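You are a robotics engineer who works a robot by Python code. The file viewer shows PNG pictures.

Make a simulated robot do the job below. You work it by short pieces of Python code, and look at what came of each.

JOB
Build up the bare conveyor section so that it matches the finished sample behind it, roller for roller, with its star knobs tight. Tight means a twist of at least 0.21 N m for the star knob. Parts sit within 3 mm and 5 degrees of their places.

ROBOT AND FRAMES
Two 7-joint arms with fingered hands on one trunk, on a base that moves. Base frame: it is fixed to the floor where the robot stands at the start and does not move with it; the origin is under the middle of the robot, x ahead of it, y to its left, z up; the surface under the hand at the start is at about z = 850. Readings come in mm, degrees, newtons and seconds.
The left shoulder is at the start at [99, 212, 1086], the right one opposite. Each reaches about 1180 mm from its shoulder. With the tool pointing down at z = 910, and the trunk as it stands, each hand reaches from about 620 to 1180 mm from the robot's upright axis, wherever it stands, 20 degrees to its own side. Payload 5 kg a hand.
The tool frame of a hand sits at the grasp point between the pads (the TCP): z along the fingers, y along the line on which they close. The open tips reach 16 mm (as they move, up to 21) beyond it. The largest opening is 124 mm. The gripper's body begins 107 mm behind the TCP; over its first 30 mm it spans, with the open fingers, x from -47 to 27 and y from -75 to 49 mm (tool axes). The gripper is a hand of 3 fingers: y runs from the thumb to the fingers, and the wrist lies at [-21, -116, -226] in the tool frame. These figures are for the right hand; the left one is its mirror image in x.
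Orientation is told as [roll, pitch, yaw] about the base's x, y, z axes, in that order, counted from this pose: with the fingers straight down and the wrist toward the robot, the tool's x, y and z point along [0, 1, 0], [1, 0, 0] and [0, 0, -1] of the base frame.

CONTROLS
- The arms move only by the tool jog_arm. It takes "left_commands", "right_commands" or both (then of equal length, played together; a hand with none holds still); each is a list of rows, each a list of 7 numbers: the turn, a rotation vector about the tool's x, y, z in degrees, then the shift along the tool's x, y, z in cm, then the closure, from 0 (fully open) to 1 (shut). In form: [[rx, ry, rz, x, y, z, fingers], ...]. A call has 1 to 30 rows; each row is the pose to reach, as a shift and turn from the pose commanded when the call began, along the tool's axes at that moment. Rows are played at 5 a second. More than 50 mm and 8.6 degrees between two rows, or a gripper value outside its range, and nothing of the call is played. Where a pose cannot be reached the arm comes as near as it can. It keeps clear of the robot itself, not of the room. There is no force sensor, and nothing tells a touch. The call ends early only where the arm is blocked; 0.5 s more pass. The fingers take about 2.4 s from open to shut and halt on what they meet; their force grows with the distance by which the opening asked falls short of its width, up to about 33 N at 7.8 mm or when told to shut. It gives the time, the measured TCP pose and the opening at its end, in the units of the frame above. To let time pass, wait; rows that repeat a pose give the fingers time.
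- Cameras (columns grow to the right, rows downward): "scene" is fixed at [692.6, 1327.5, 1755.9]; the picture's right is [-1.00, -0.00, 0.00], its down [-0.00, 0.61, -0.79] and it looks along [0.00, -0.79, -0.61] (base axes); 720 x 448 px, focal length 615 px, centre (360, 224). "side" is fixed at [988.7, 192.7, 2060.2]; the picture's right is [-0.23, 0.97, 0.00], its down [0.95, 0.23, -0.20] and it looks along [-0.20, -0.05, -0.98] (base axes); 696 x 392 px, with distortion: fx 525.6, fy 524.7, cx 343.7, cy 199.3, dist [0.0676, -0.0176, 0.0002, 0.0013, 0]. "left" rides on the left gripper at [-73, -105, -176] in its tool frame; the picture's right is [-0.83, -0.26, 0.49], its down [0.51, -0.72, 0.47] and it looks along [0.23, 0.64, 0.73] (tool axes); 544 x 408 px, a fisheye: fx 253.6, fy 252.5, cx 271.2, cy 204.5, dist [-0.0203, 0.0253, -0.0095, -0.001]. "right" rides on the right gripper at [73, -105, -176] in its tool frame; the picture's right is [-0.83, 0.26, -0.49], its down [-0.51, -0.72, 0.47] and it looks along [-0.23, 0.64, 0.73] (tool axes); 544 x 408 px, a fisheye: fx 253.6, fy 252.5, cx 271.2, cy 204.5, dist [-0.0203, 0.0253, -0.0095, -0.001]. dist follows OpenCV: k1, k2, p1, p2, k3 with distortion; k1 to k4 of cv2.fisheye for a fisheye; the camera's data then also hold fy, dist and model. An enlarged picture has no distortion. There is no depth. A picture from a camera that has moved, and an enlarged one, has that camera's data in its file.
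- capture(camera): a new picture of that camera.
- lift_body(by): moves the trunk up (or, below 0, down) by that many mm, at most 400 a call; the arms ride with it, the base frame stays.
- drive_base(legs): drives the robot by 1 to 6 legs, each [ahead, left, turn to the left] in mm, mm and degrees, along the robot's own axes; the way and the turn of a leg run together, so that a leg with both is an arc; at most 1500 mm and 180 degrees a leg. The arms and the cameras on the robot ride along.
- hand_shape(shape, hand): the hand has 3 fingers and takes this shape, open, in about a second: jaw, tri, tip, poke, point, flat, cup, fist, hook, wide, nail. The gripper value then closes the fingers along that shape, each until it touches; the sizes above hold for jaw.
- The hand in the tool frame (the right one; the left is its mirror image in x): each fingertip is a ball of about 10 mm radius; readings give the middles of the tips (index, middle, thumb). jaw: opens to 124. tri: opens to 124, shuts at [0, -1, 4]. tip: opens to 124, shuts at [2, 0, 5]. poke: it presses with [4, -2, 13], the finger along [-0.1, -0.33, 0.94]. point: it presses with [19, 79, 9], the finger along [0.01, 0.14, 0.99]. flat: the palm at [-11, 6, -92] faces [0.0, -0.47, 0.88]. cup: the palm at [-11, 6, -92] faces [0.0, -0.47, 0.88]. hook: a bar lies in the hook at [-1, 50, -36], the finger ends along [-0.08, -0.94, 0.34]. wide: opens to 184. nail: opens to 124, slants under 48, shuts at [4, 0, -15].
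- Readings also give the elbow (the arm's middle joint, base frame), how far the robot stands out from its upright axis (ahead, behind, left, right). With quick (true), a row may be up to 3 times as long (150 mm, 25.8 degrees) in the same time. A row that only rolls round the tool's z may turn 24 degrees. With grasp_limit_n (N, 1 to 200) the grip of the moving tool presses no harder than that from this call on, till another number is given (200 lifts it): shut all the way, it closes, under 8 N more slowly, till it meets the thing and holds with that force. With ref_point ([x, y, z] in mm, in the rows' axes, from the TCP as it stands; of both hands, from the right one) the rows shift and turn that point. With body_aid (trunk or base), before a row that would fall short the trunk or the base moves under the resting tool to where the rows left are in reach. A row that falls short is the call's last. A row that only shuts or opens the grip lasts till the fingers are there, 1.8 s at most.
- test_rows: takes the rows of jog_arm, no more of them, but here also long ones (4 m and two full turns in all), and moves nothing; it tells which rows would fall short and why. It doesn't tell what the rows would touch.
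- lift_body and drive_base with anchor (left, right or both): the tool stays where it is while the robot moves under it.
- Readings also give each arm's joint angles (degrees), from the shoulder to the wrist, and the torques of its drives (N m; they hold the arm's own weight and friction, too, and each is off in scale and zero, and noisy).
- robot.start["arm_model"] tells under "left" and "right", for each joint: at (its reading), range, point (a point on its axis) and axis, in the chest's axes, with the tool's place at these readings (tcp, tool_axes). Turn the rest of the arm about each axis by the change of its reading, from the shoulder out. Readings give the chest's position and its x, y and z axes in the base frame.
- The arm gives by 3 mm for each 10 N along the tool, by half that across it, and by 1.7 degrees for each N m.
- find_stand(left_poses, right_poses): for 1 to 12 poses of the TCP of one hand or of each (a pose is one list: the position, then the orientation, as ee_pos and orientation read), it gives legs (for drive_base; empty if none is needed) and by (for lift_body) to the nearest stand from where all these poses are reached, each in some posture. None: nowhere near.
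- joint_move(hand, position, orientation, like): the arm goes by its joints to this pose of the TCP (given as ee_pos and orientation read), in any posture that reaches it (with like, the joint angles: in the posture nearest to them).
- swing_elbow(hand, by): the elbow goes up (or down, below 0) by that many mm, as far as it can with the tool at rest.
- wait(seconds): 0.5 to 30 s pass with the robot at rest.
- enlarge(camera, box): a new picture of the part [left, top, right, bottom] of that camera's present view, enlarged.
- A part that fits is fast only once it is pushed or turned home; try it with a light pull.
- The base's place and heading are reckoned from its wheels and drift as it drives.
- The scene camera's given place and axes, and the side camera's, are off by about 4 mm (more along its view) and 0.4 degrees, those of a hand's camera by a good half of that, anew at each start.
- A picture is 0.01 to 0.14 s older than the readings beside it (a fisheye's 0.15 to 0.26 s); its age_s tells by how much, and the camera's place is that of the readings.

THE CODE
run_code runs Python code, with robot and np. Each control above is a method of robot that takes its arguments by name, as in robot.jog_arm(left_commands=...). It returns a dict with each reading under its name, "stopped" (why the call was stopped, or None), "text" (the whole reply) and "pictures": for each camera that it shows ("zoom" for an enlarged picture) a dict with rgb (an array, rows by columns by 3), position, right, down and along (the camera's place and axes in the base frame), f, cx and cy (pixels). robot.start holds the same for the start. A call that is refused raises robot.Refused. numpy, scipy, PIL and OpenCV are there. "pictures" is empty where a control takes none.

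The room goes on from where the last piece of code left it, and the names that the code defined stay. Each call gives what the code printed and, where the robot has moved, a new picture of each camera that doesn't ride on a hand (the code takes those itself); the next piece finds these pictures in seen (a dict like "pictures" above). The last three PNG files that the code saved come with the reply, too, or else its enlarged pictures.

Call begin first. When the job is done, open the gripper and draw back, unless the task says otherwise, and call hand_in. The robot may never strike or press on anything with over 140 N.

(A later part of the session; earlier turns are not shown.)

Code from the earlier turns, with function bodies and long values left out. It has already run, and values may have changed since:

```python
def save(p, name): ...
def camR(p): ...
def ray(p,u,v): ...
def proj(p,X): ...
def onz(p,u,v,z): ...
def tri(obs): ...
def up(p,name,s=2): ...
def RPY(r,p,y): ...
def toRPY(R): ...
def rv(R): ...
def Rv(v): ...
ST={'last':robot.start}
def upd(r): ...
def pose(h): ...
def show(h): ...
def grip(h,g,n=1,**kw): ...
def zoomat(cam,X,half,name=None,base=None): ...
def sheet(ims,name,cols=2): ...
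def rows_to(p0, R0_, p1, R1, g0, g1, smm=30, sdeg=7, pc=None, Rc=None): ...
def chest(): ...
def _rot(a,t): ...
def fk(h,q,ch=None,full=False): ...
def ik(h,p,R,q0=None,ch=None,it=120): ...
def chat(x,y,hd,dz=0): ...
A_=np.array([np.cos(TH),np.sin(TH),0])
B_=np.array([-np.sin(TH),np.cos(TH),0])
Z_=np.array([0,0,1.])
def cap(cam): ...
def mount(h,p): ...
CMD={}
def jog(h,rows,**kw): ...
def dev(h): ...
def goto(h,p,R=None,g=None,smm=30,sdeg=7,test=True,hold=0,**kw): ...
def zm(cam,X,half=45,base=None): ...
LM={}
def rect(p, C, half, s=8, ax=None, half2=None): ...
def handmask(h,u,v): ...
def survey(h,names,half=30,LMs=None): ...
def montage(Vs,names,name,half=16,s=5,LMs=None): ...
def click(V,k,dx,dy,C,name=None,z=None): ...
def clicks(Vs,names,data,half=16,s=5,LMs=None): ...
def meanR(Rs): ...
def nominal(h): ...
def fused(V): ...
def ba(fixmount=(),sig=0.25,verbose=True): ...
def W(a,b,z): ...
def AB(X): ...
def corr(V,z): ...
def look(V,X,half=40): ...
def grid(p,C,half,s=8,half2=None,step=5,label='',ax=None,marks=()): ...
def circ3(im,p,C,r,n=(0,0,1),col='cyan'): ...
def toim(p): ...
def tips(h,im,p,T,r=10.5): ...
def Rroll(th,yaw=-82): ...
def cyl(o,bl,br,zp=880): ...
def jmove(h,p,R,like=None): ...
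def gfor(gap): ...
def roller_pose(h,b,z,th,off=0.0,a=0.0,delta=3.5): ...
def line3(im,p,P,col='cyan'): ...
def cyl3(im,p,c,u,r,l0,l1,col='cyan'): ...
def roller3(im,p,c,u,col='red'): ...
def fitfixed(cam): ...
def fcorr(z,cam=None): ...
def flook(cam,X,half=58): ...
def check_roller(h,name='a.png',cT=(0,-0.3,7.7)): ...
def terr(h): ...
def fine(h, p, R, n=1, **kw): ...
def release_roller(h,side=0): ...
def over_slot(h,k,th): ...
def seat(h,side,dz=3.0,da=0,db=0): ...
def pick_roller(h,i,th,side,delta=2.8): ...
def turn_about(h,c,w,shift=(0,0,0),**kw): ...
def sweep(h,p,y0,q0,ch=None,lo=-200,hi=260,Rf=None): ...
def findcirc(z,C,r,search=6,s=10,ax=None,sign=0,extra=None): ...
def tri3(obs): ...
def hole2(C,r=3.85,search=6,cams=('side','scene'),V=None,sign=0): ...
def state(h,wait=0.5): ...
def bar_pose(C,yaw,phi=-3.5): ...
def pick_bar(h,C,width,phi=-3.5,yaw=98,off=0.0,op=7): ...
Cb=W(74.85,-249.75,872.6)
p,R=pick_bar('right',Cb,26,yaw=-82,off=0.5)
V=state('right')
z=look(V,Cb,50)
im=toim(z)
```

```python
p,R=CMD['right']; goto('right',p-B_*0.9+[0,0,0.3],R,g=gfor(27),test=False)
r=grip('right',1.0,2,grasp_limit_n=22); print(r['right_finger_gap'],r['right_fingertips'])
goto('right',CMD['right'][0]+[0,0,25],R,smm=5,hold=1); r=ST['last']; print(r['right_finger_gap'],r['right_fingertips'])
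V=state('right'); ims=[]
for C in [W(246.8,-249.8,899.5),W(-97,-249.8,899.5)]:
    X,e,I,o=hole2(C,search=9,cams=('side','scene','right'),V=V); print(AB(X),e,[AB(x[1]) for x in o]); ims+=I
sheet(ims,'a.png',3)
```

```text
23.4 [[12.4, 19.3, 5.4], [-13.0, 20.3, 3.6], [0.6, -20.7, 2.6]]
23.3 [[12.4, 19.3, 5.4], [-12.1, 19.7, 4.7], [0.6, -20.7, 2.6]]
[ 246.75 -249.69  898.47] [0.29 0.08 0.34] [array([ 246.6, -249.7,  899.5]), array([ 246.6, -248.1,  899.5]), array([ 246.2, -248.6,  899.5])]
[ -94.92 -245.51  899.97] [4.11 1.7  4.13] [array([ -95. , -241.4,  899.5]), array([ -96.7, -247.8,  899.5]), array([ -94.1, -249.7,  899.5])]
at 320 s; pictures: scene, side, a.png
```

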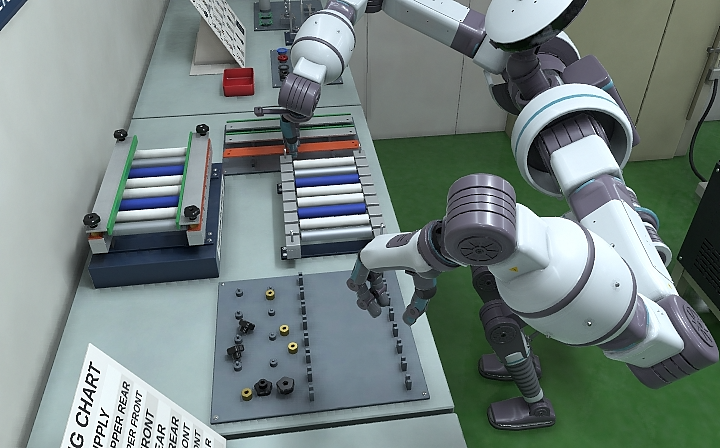

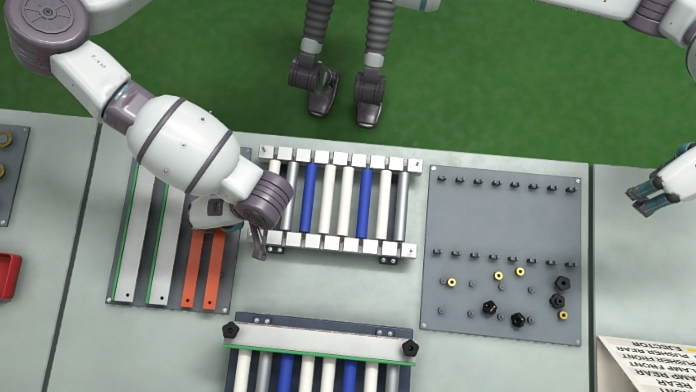

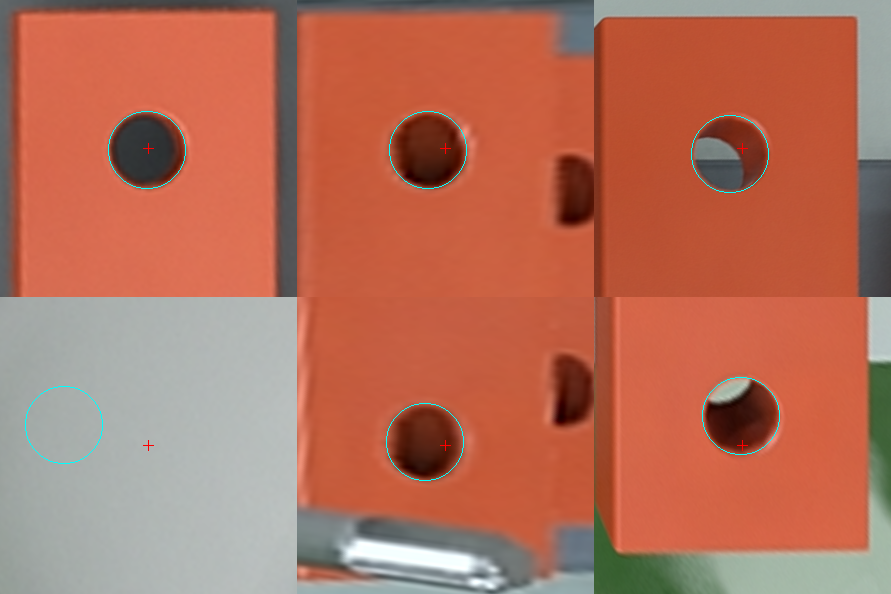

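```python
T=V['T']; Xn,e=tri3(o[1:]); print(AB(Xn),e); Xf=W(246.75,-249.69,898.47)
HT=[T[1].T@(X-T[0]) for X in (Xf,Xn)]; print(HT, np.linalg.norm(Xf-Xn))
NT=T[1].T@Z_
def bar_target(HT,NT,P1,P2):
    # tool pose that puts the holes at P1,P2 with the bar's top level
    u=HT[0]-HT[1]; u/=np.linalg.norm(u); n=NT-u*(NT@u); n/=np.linalg.norm(n); Ft=np.c_[u,n,np.cross(u,n)]
    U=P1-P2; U/=np.linalg.norm(U); Fw=np.c_[U,Z_,np.cross(U,Z_)]; R=Fw@Ft.T
    return (P1+P2)/2-R@(HT[0]+HT[1])/2,R
def ST_(k,z): X=LM[k].copy(); X[2]=z; return X
goto('right',CMD['right'][0]+[0,0,100],None,smm=20)
goto('right',W(20,-230,1000),None,smm=20)
p,R=bar_target(HT,NT,ST_('FL',962),ST_('FR',962)); print(toRPY(R),AB(p))
goto('right',W(20,-120,1000),R,smm=20,sdeg=5); goto('right',[p[0],p[1],1000],R,smm=20); e,w=fine('right',p,R,smm=12); show('right')
def measure_bar(h,HT,cams,search=6,name='a.png'):
    V=state(h); T=V['T']; ims=[]; out=[]
    for t in HT:
        C=T[0]+T[1]@t; X,e,I,o=hole2(C,search=search,cams=cams,V=V); print('pred',AB(C),'seen',AB(X),e,[AB(x[1]) for x in o]); ims+=I; out.append(o)
    sheet(ims,name,len(cams)); return V,out
V,out=measure_bar('right',HT,('side','scene','right'))
```

```text
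[ -97.14 -251.19  897.43] [0.06 0.06]
[array([171.85,  -0.13,   1.8 ]), array([-172.04,    0.26,    1.14])] 343.8911262973828
[ 0.11 -3.49  7.96] [ 96.75   0.08 963.47]
right [858.9, 131.6, 963.4] [0.0, -3.6, 8.1] gap 23.4 q [144.1, 20.4, -99.1, 111.0, 64.3, -77.3, 87.9] t 331.6
pred [ 96.57 171.79 961.45] seen [ 95.86 171.87 961.65] [0.32 0.17 0.27] [array([ 95.77, 171.59, 961.45]), array([ 95.87, 171.89, 961.45]), array([ 96.17, 172.29, 961.45])]
pred [  97.59 -172.1   961.97] seen [  95.64 -171.47  961.2 ] [1.6  3.15 1.78] [array([  97.19, -172.  ,  961.97]), array([  92.59, -168.7 ,  961.97]), array([  97.19, -171.  ,  961.97])]
at 332 s; pictures: scene, side, a.png
```

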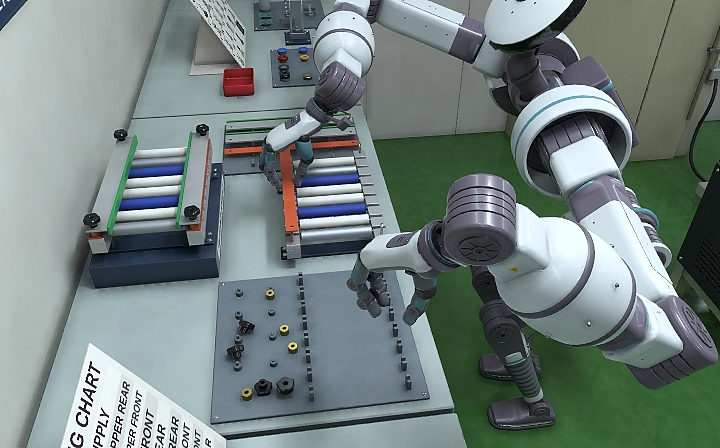

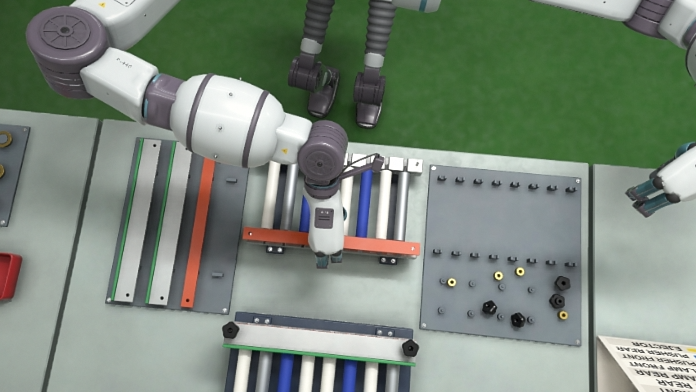

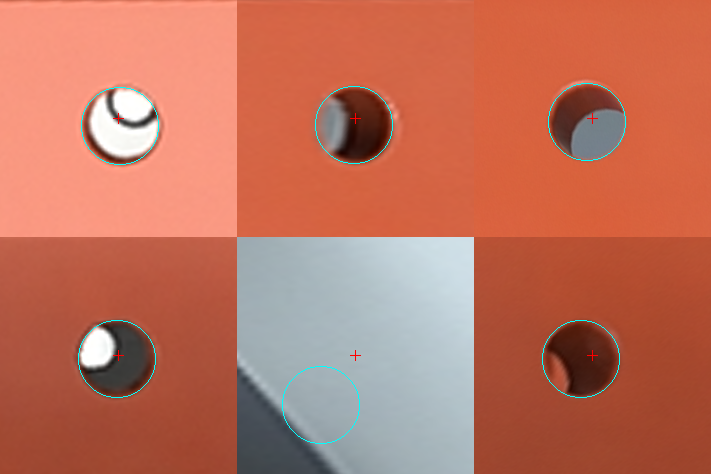

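```python
turn_about('right',W(97,0,962),[0,0,-0.23],0.5*A_,test=False)
e0=terr('right')[0]
p,R=CMD['right']; goto('right',p-[0,0,7],R,smm=3.5,hold=1); print(terr('right')[0]-e0)
ims=[grid(flook('side',ST_(k,954)),ST_(k,954.5),12,12) for k in('FL','FR')]
goto('right',p-[0,0,15],R,smm=2,hold=1); print(terr('right')[0]-e0)
ims+=[grid(flook('side',ST_(k,947)),ST_(k,947),12,12) for k in('FL','FR')]
V=state('right'); ims+=[toim(look(V,ST_(k,947),20)).resize((288,288)) for k in('FL','FR')]
sheet(ims,'a.png',2)
```

```text
[ 0.73 -0.7  -1.13]
[ 0.87 -0.22 -0.56]
at 337 s; pictures: scene, side, a.png
```

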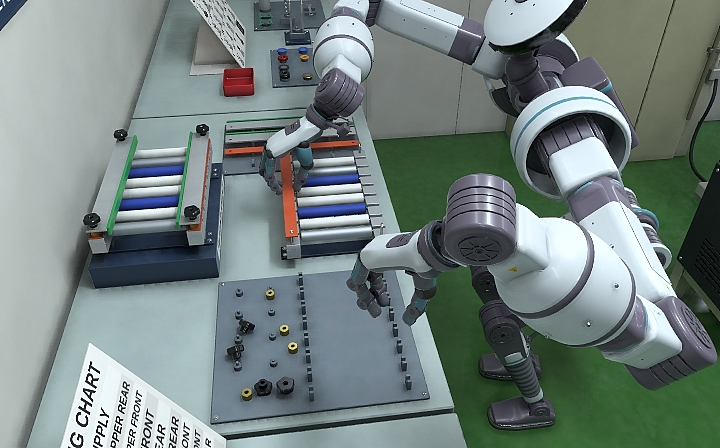

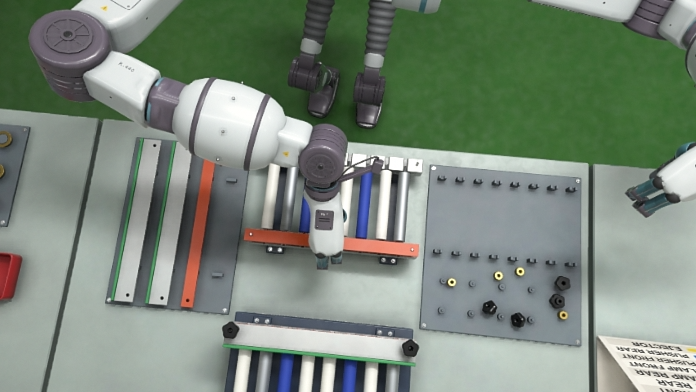

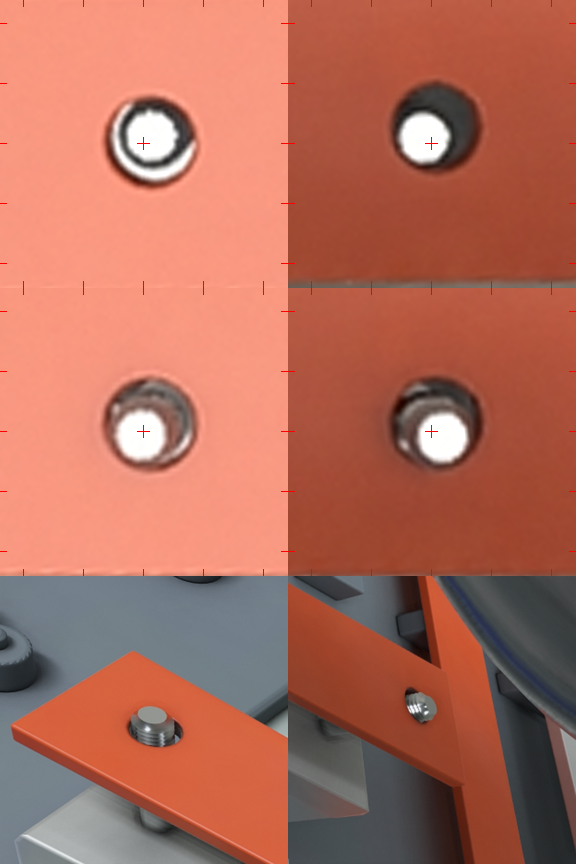

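```python
def settle_bar(h,a,sgn,ztop_now):
    p,R=CMD[h]; e0=terr(h)[0]
    goto(h,p-[0,0,ztop_now-936],R,smm=4)
    turn_about(h,W(a,0,934),B_*9*sgn,[0,0,-6.5],smm=3,sdeg=3); print('off',terr(h)[0]-e0)
    p,R=CMD[h]; grip(h,gfor(24),1); grip(h,gfor(29),1); grip(h,gfor(36),2)
    goto(h,p+[0,0,25],R,smm=8); goto(h,[p[0],p[1],1010],R)
settle_bar('right',97,1,946.3)
goto('right',W(75,-300,1010),[0,0,53]); goto('right',W(75,-305,1000),[0,0,98])
ims=[]
for k in('FL','FR'):
    ims+=[grid(flook('side',ST_(k,925)),ST_(k,924.8),20,8),toim(flook('scene',ST_(k,925),40))]
sheet(ims,'a.png',2)
```

```text
off [0.07 1.16 1.14]
at 350 s; pictures: scene, side, a.png
```

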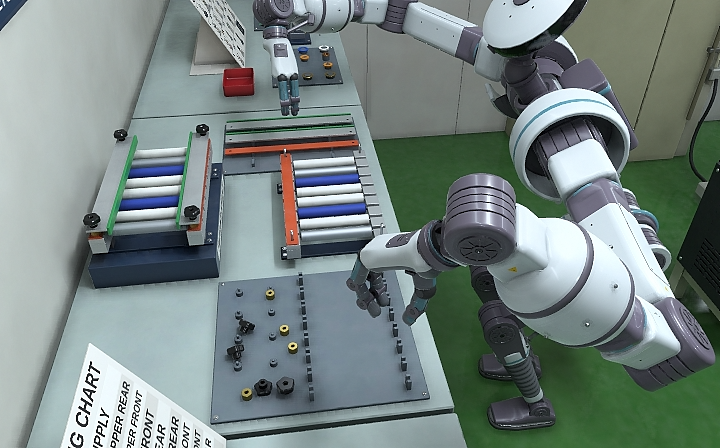

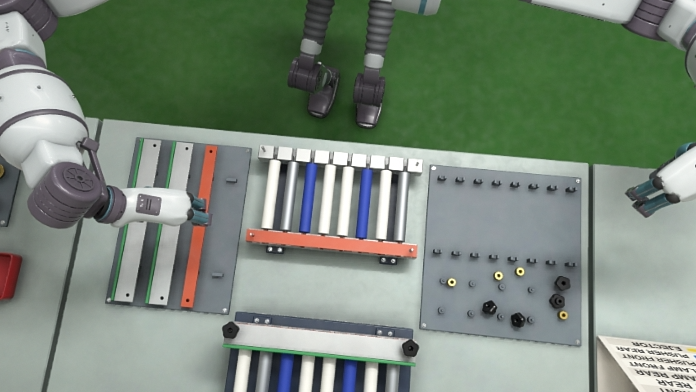

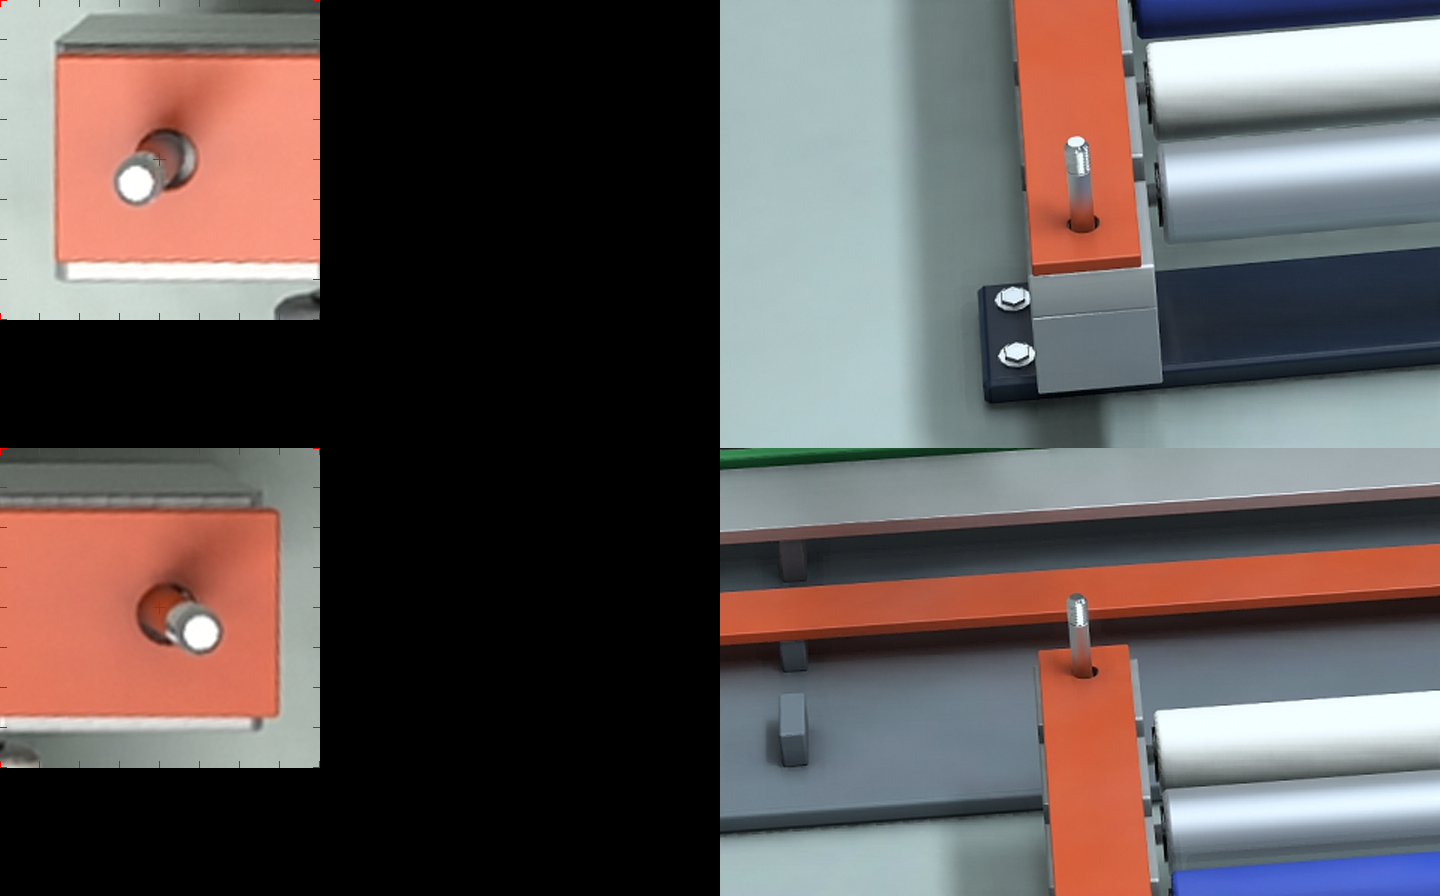

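```python
def lift_bar(h,Cb,width,bh,ztop,yaw=98,phi=-2,off=0.0,force=22):
    p,R=pick_bar(h,Cb,width,phi=phi,yaw=yaw,off=off)
    V=state(h); tp=[AB(V['T'][0]+V['T'][1]@np.array(t)) for t in ST['last'][h+'_fingertips']]; print(tp)
    if abs(V['T'][0][2]-(Cb[2]+3.3))>2: raise RuntimeError('height')
    goto(h,p-B_*off,R,g=gfor(width+1),test=False)
    r=grip(h,1.0,2,grasp_limit_n=force); print(r[h+'_finger_gap'],r[h+'_fingertips'])
    goto(h,CMD[h][0]+[0,0,25],R,smm=5,hold=1); r=ST['last']; print(r[h+'_finger_gap'],r[h+'_fingertips'])
    V=state(h); ims=[]; O=[]
    for C in [W(246.8,bh,ztop+25),W(-97,bh,ztop+25)]:
        X,e,I,o=hole2(C,search=9,cams=('side','scene',h),V=V); print(AB(X),e,[AB(x[1]) for x in o]); ims+=I; O.append(o)
    sheet(ims,'a.png',3); return V,O
V,O=lift_bar('right',W(74.85,-304.8,872.5),26,-304.8,874.3)
```

```text
down: off [ 0.08 -0.16  0.89] 31.0 [[12.4, 26.4, 5.3], [-12.0, 25.1, 4.9], [-0.3, -27.7, 4.5]]
[array([  62.61, -278.47,  872.45]), array([  87.  , -279.89,  872.79]), array([  75.08, -332.61,  871.09])]
21.6 [[12.1, 18.9, 4.3], [-13.7, 19.5, 4.6], [-0.4, -20.9, 2.5]]
21.5 [[12.1, 18.9, 4.3], [-13.4, 19.6, 4.4], [-0.4, -20.9, 2.5]]
[ 247.09 -305.84  901.68] [0.4  0.13 0.51] [array([ 246.9, -306.2,  899.3]), array([ 247.4, -309.8,  899.3]), array([ 251.1, -304.5,  899.3])]
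[ -96.68 -304.55  894.92] [0.15 0.21 0.36] [array([ -95.6, -303.3,  899.3]), array([ -95.9, -297.1,  899.3]), array([ -93.9, -307.4,  899.3])]
at 359 s; pictures: scene, side, a.png
```

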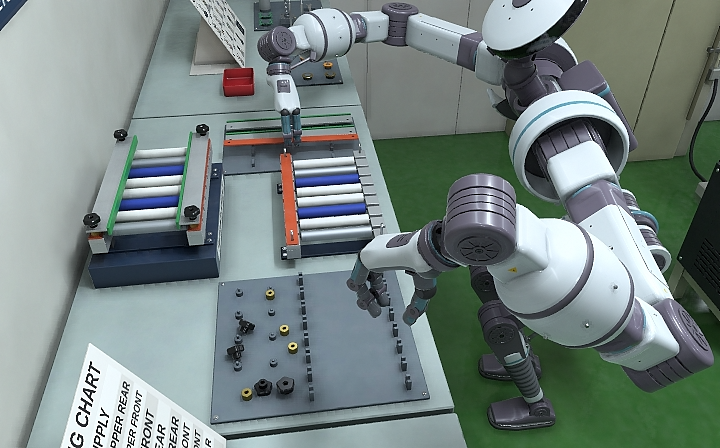

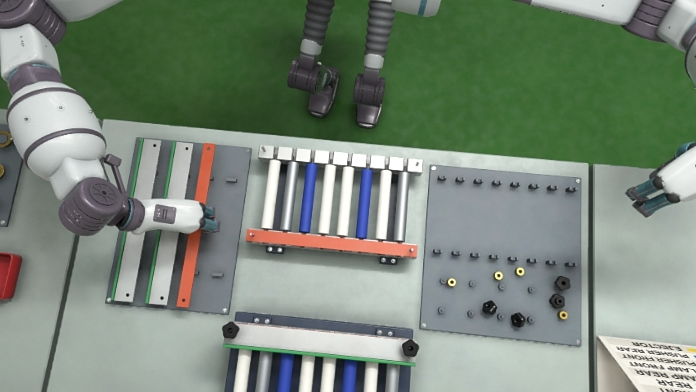

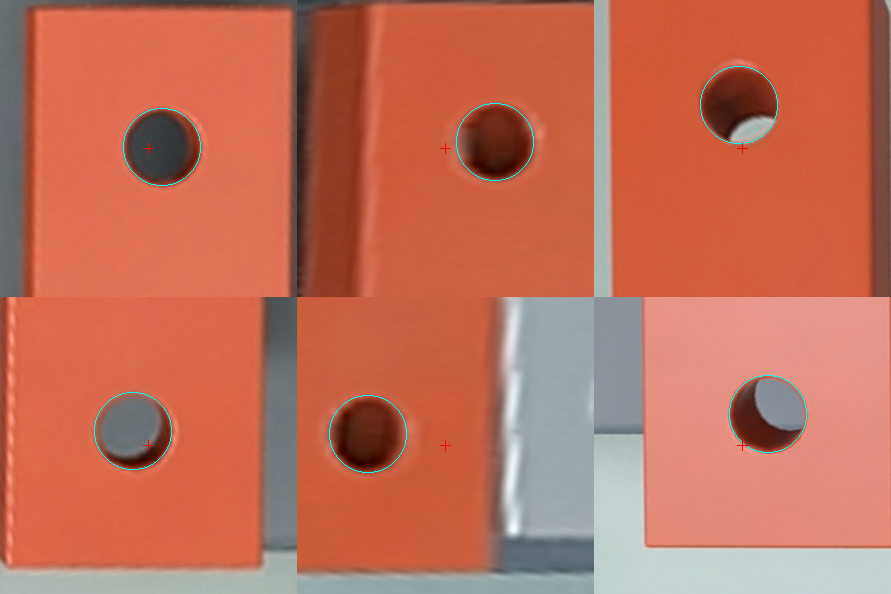

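```python
T=V['T']; HX=[tri3(o)[0] for o in O]; HT=[T[1].T@(X-T[0]) for X in HX]; NT=T[1].T@Z_; print(HT)
goto('right',CMD['right'][0]+[0,0,100],None,smm=20)
goto('right',W(0,-230,1000),None,smm=20)
p,R=bar_target(HT,NT,ST_('NL',964),ST_('NR',964)); print(toRPY(R),AB(p))
goto('right',W(-60,-100,1000),R,smm=20,sdeg=5); goto('right',[p[0],p[1],1000],R,smm=20); e,w=fine('right',p,R,smm=12); show('right')
V,out=measure_bar('right',HT,('side','scene','right'),search=8)
```

```text
[array([-171.86,   -0.05,   -1.43]), array([171.91,  -0.47,   5.36])]
[   1.13   -2.26 -172.08] [-97.08   0.07 965.97]
right [667.2, 104.0, 966.0] [1.1, -2.3, -172.1] gap 20.4 q [134.1, 13.7, -85.9, 98.6, 137.3, -102.4, -96.0] t 370.1
pred [-96.8  171.42 963.52] seen [-97.37 171.38 961.73] [0.15 0.11 0.13] [array([-96.8 , 171.02, 963.52]), array([-97.  , 173.82, 963.52]), array([-96.2 , 169.12, 963.52])]
pred [ -96.38 -172.41  963.49] seen [ -94.42 -173.28  960.79] [2.78 2.13 4.15] [array([ -90.78, -172.11,  963.49]), array([ -93.18, -164.41,  963.49]), array([ -97.18, -174.81,  963.49])]
at 371 s; pictures: scene, side, a.png
```

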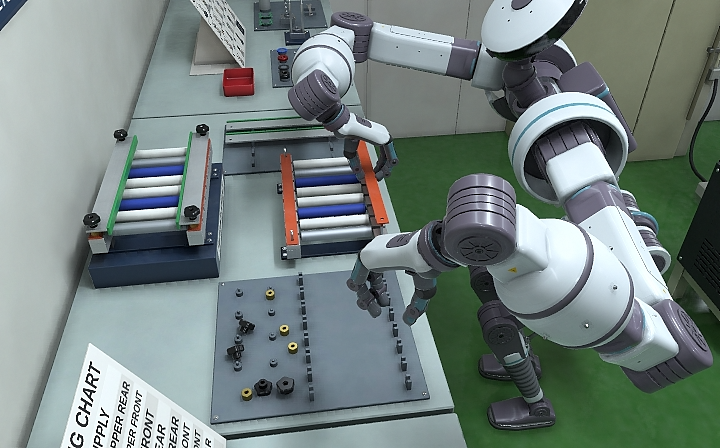

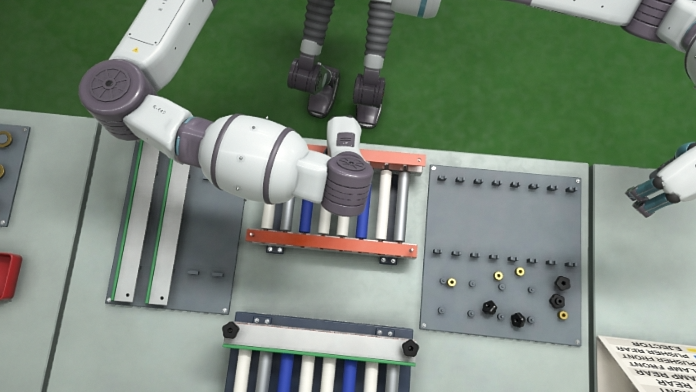

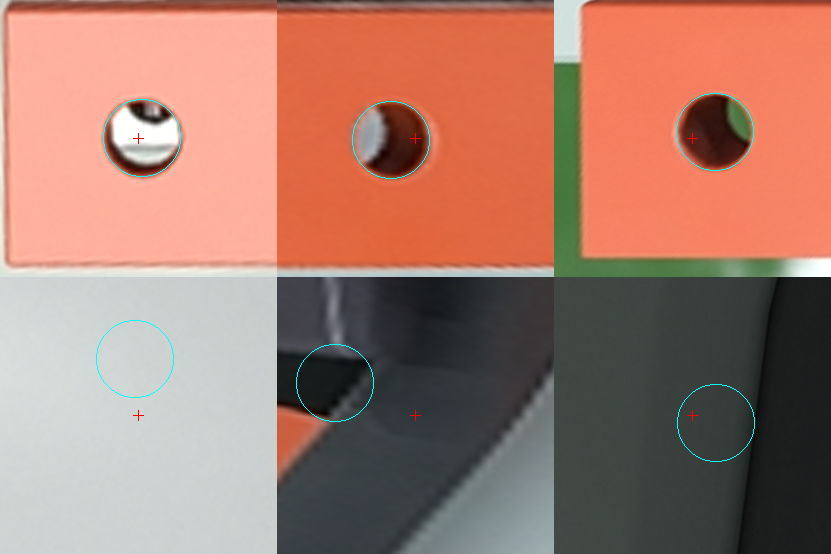

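```python
r=upd(robot.swing_elbow(hand='right',by=150)); show('right'); print(r['right_elbow'],dev('right'))
V,out=measure_bar('right',HT,('side','scene','right'),search=8); up(V['p'],'b.png',1)
```

```text
right [666.3, 105.6, 966.7] [1.2, -2.3, -172.1] gap 20.5 q [154.2, 11.0, -109.3, 98.6, 152.5, -89.8, -113.6] t 372.1
[675.7, -266.0, 1287.9] (array([-0.46,  1.25, -0.21]), array([-0.06,  0.06,  0.02]))
pred [-96.55 171.55 964.17] seen [-98.81 171.71 962.2 ] [0.55 0.37 0.75] [array([-98.55, 171.05, 964.17]), array([-98.65, 174.45, 964.17]), array([-96.85, 169.35, 964.17])]
pred [ -96.51 -172.29  964.07] seen [-100.61 -176.88  957.94] [5.53 4.89 0.77] [array([-104.51, -176.29,  964.07]), array([ -94.11, -164.29,  964.07]), array([ -95.81, -172.79,  964.07])]
at 373 s; pictures: scene, side, a.png, b.png
```

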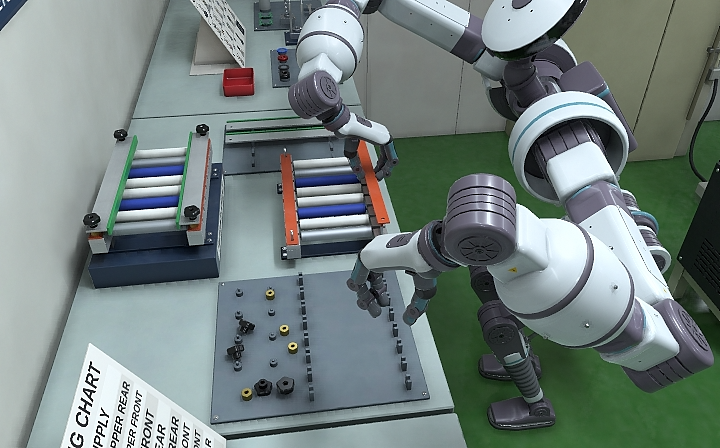

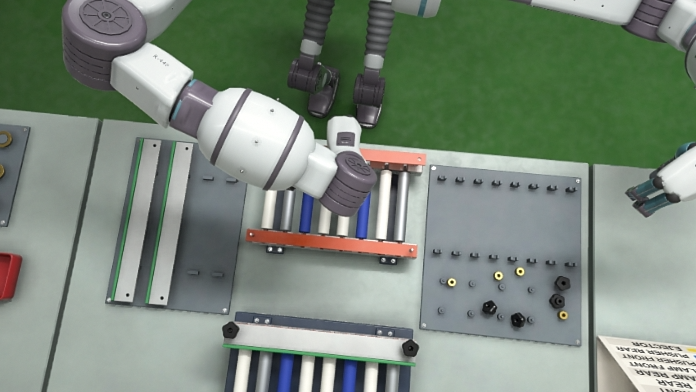

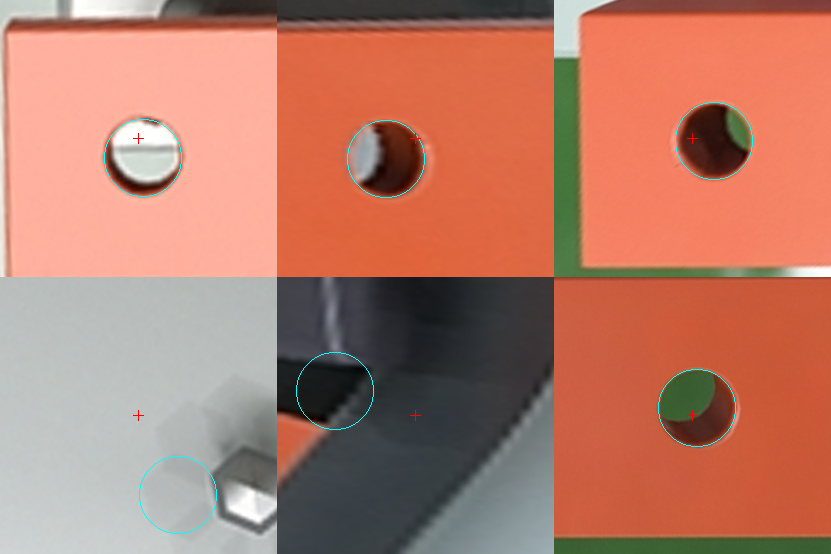

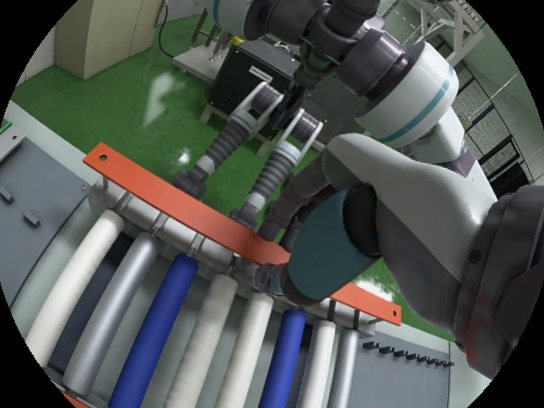

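```python
z=look(V,LM['NR']+[0,0,15],30)
im=toim(z); cyl3(im,z,LM['NR'],Z_,2.7,0,29,'red'); line3(im,z,[W(-80,-186,920.8),W(-80,-152,920.8),W(-110,-152,920.8)],'red')
sheet([im,grid(z,LM['NR'],25,10)],'a.png')
```

```text
at 373 s; pictures: a.png
```

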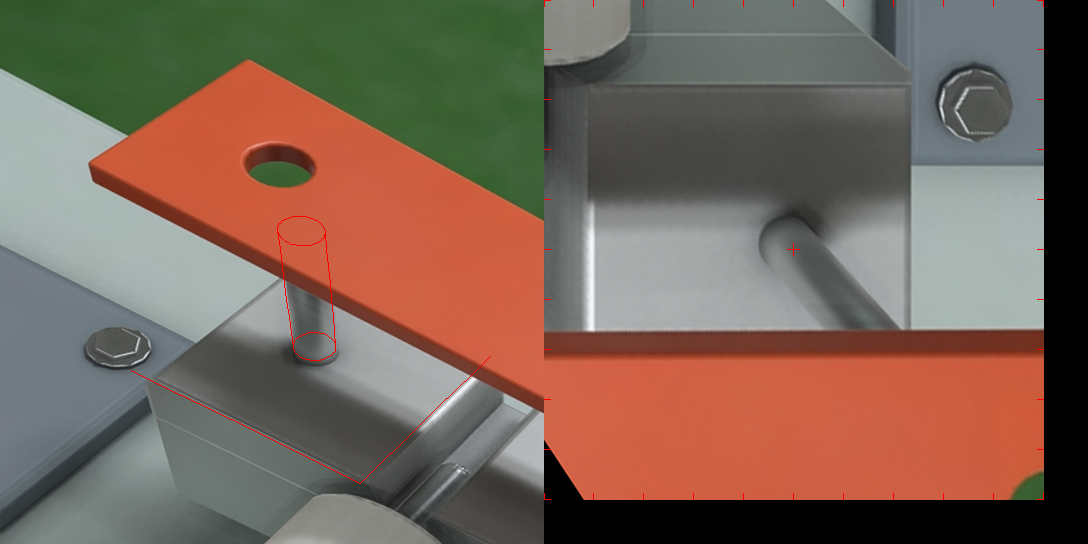

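```python
turn_about('right',W(-97,0,964),np.array([0,0,-0.58])+0.58*A_,0.35*A_+0.1*B_-6*Z_,test=False,smm=3)
V=state('right'); ims=[]
X,e,I,o=hole2(ST_('NL',958),cams=('side','scene')); print(AB(X),e); ims+=I
z=look(V,LM['NR']+[0,0,20],30); X2,I=findcirc(z,ST_('NR',958),3.85); print(AB(X2)); ims+=[I,grid(z,LM['NR'],12,10)]
sheet(ims,'a.png',4)
```

```text
[-97.31 171.84 957.08] [0.02 0.02]
[ -95.24 -171.82  958.  ]
at 374 s; pictures: scene, side, a.png
```

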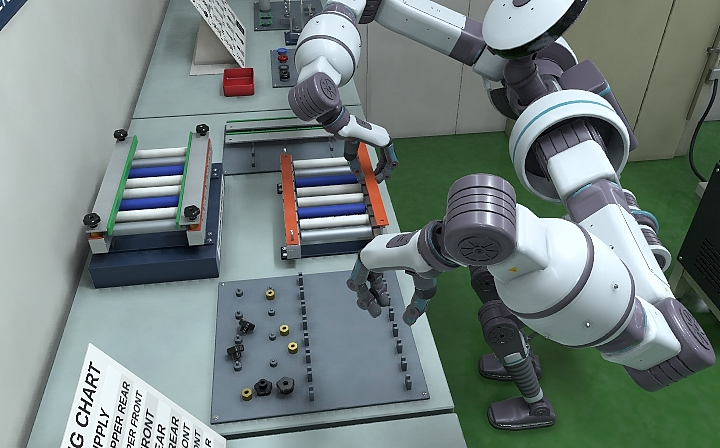

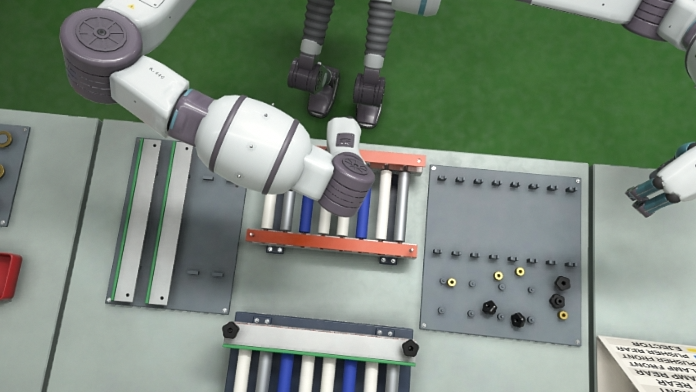

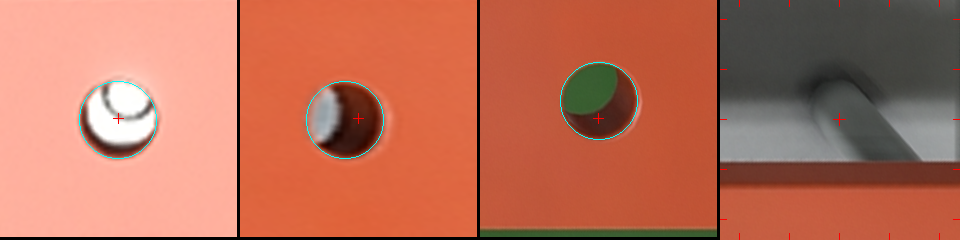

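```python
e0=terr('right')[0]
p,R=CMD['right']; goto('right',p-[0,0,10.5],R,smm=2,hold=1); print(terr('right')[0]-e0)
V=state('right'); ims=[toim(look(V,ST_(k,947),20)) for k in('NL','NR')]
sheet(ims,'a.png',2)
```

```text
[ 0.21 -0.16 -0.13]
at 377 s; pictures: scene, side, a.png
```

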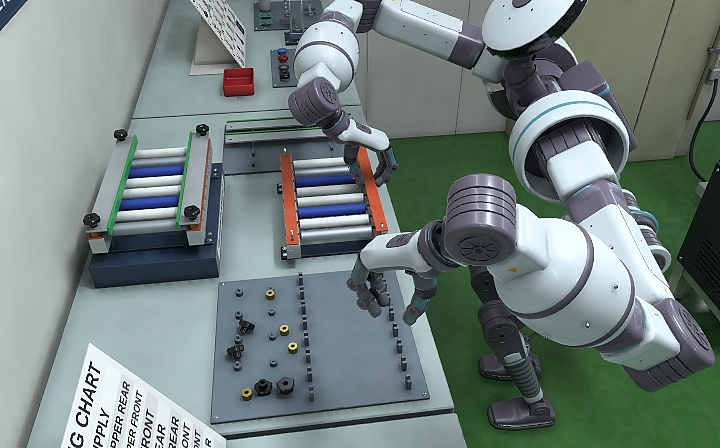

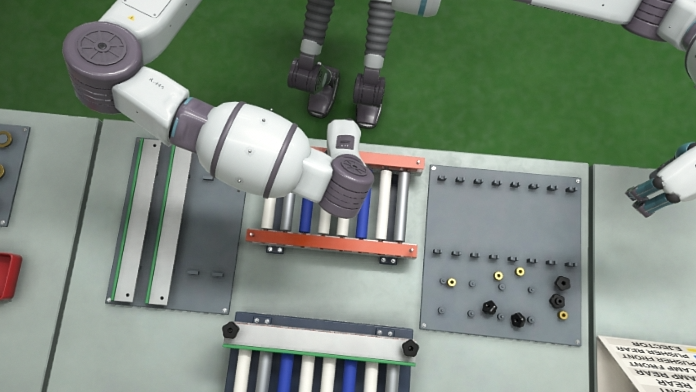

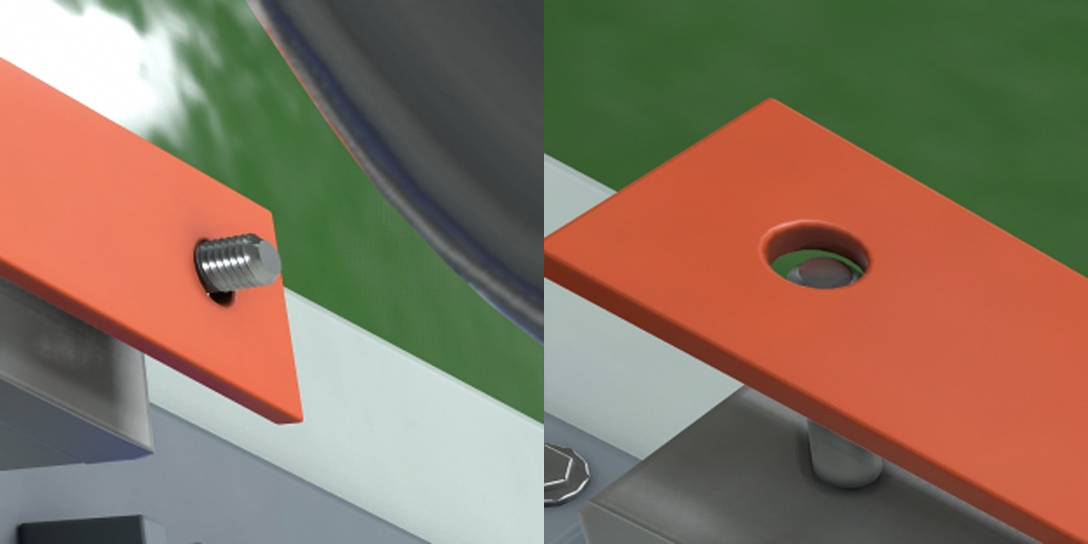

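```python
X,e,I,o=hole2(ST_('NL',943),cams=('side','scene')); print(AB(X),e); ims=I
z=look(V,ST_('NR',938),22); X2,I=findcirc(z,ST_('NR',953.5),3.85); print(AB(X2)); ims+=[I,grid(z,ST_('NR',950),8,20,step=1),grid(z,LM['NR'],8,20,step=1)]
print(AB(z['position']))
sheet(ims,'a.png',3)
```

```text
[-96.06 171.65 942.05] [0.02 0.02]
[ -94.84 -171.22  953.5 ]
[  18.05  -73.81 1122.76]
at 377 s; pictures: a.png
```

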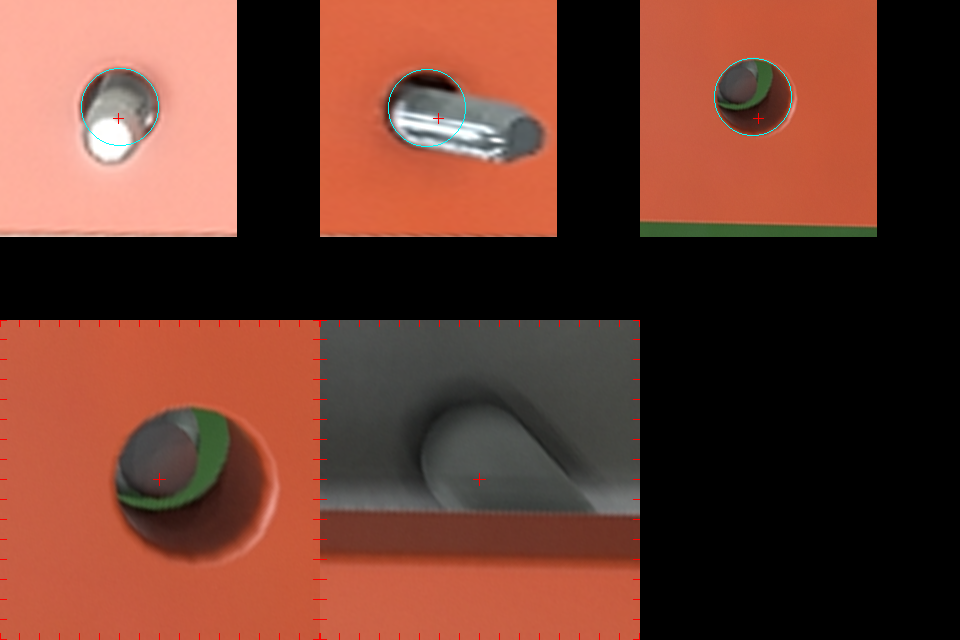

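```python
p,R=CMD['right']; goto('right',p-A_*0.9,R,hold=2,test=False)
turn_about('right',ST_('NL',942),A_*0.9,test=False)
V=state('right'); z=look(V,ST_('NR',938),22); X2,I=findcirc(z,ST_('NR',947),3.85); print(AB(X2))
X,e,I2,o=hole2(ST_('NL',942),cams=('side','scene')); print(AB(X),e)
sheet([z,toim(look(V,ST_('NL',947),20))],'a.png')
```

```text
[ -95.64 -172.02  947.  ]
[-96.16 171.32 944.65] [0.07 0.07]
at 379 s; pictures: scene, side, a.png
```

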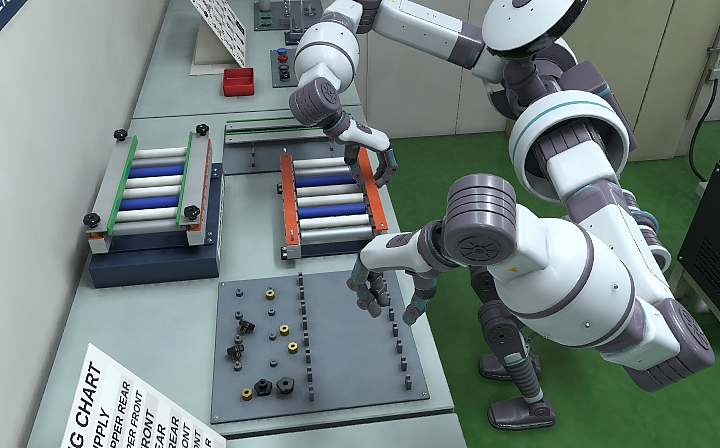

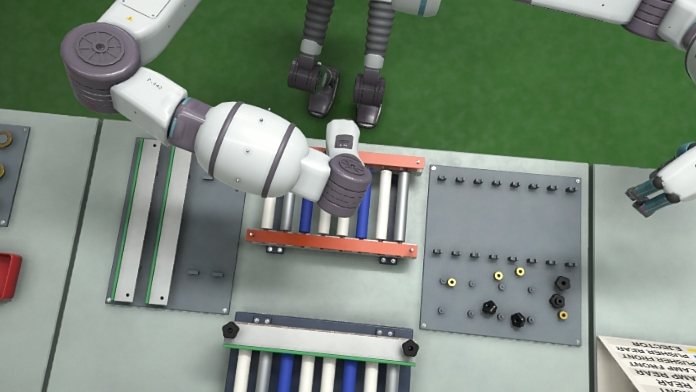

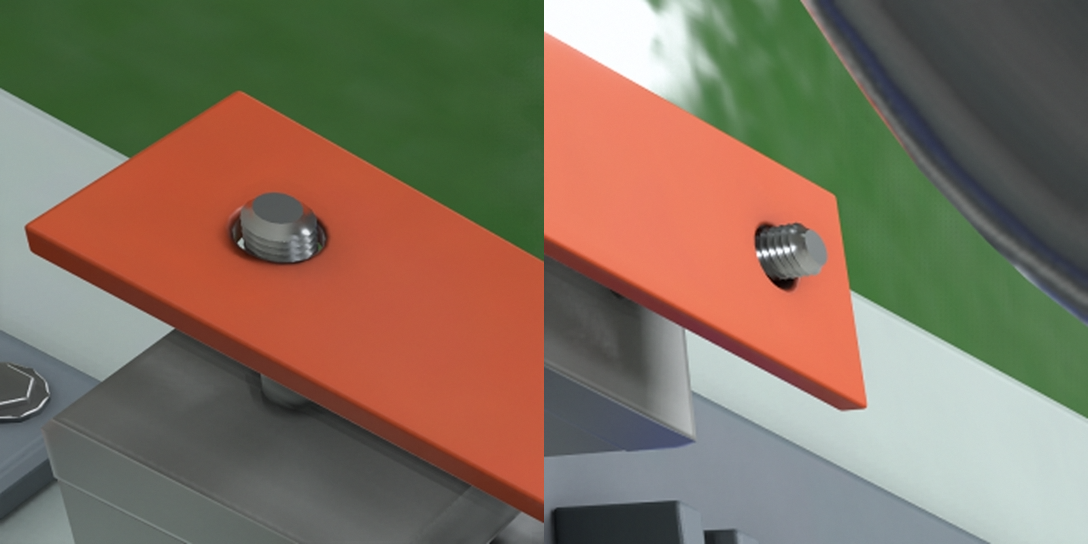

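```python
settle_bar('right',-97,-1,945.6)
goto('right',W(-40,-200,1030),[0,0,140]); goto('right',W(20,-400,1080),[0,0,80]); show('right')
ims=[]
for k in('FL','FR','NL','NR'):
    ims+=[toim(flook('scene',ST_(k,925),30)).resize((540,336))]
sheet(ims,'a.png',2)
ims=[]; SP={}
for k in('s1','s2','s3','s4'):
    X,e,I,o=hole2(LM[k],r=8.3,search=3); print(k,AB(X),AB(LM[k]),e); ims+=I; SP[k]=X
sheet(ims,'b.png',4)
z=flook('side',W(185,400,865),85); grid(z,W(180,400,866),165,4,85,10).save('c.png')
```

```text
off [-1.31  0.35 -0.07]
right [837.8, -272.9, 1081.0] [-0.3, 0.0, 80.0] gap 35.1 q [152.0, 62.8, -96.1, 98.6, 128.9, -76.8, -42.6] t 392.6
s1 [151.68 272.69 872.78] [151.63 272.68 872.52] [0.08 0.08]
s2 [126.81 374.74 872.59] [127.   374.8  872.16] [0.12 0.12]
s3 [112.91 421.73 872.7 ] [112.81 421.58 872.68] [0.15 0.15]
s4 [198.01 515.71 872.71] [198.07 515.85 872.42] [0.18 0.18]
at 393 s; pictures: scene, side, a.png, b.png, c.png
```

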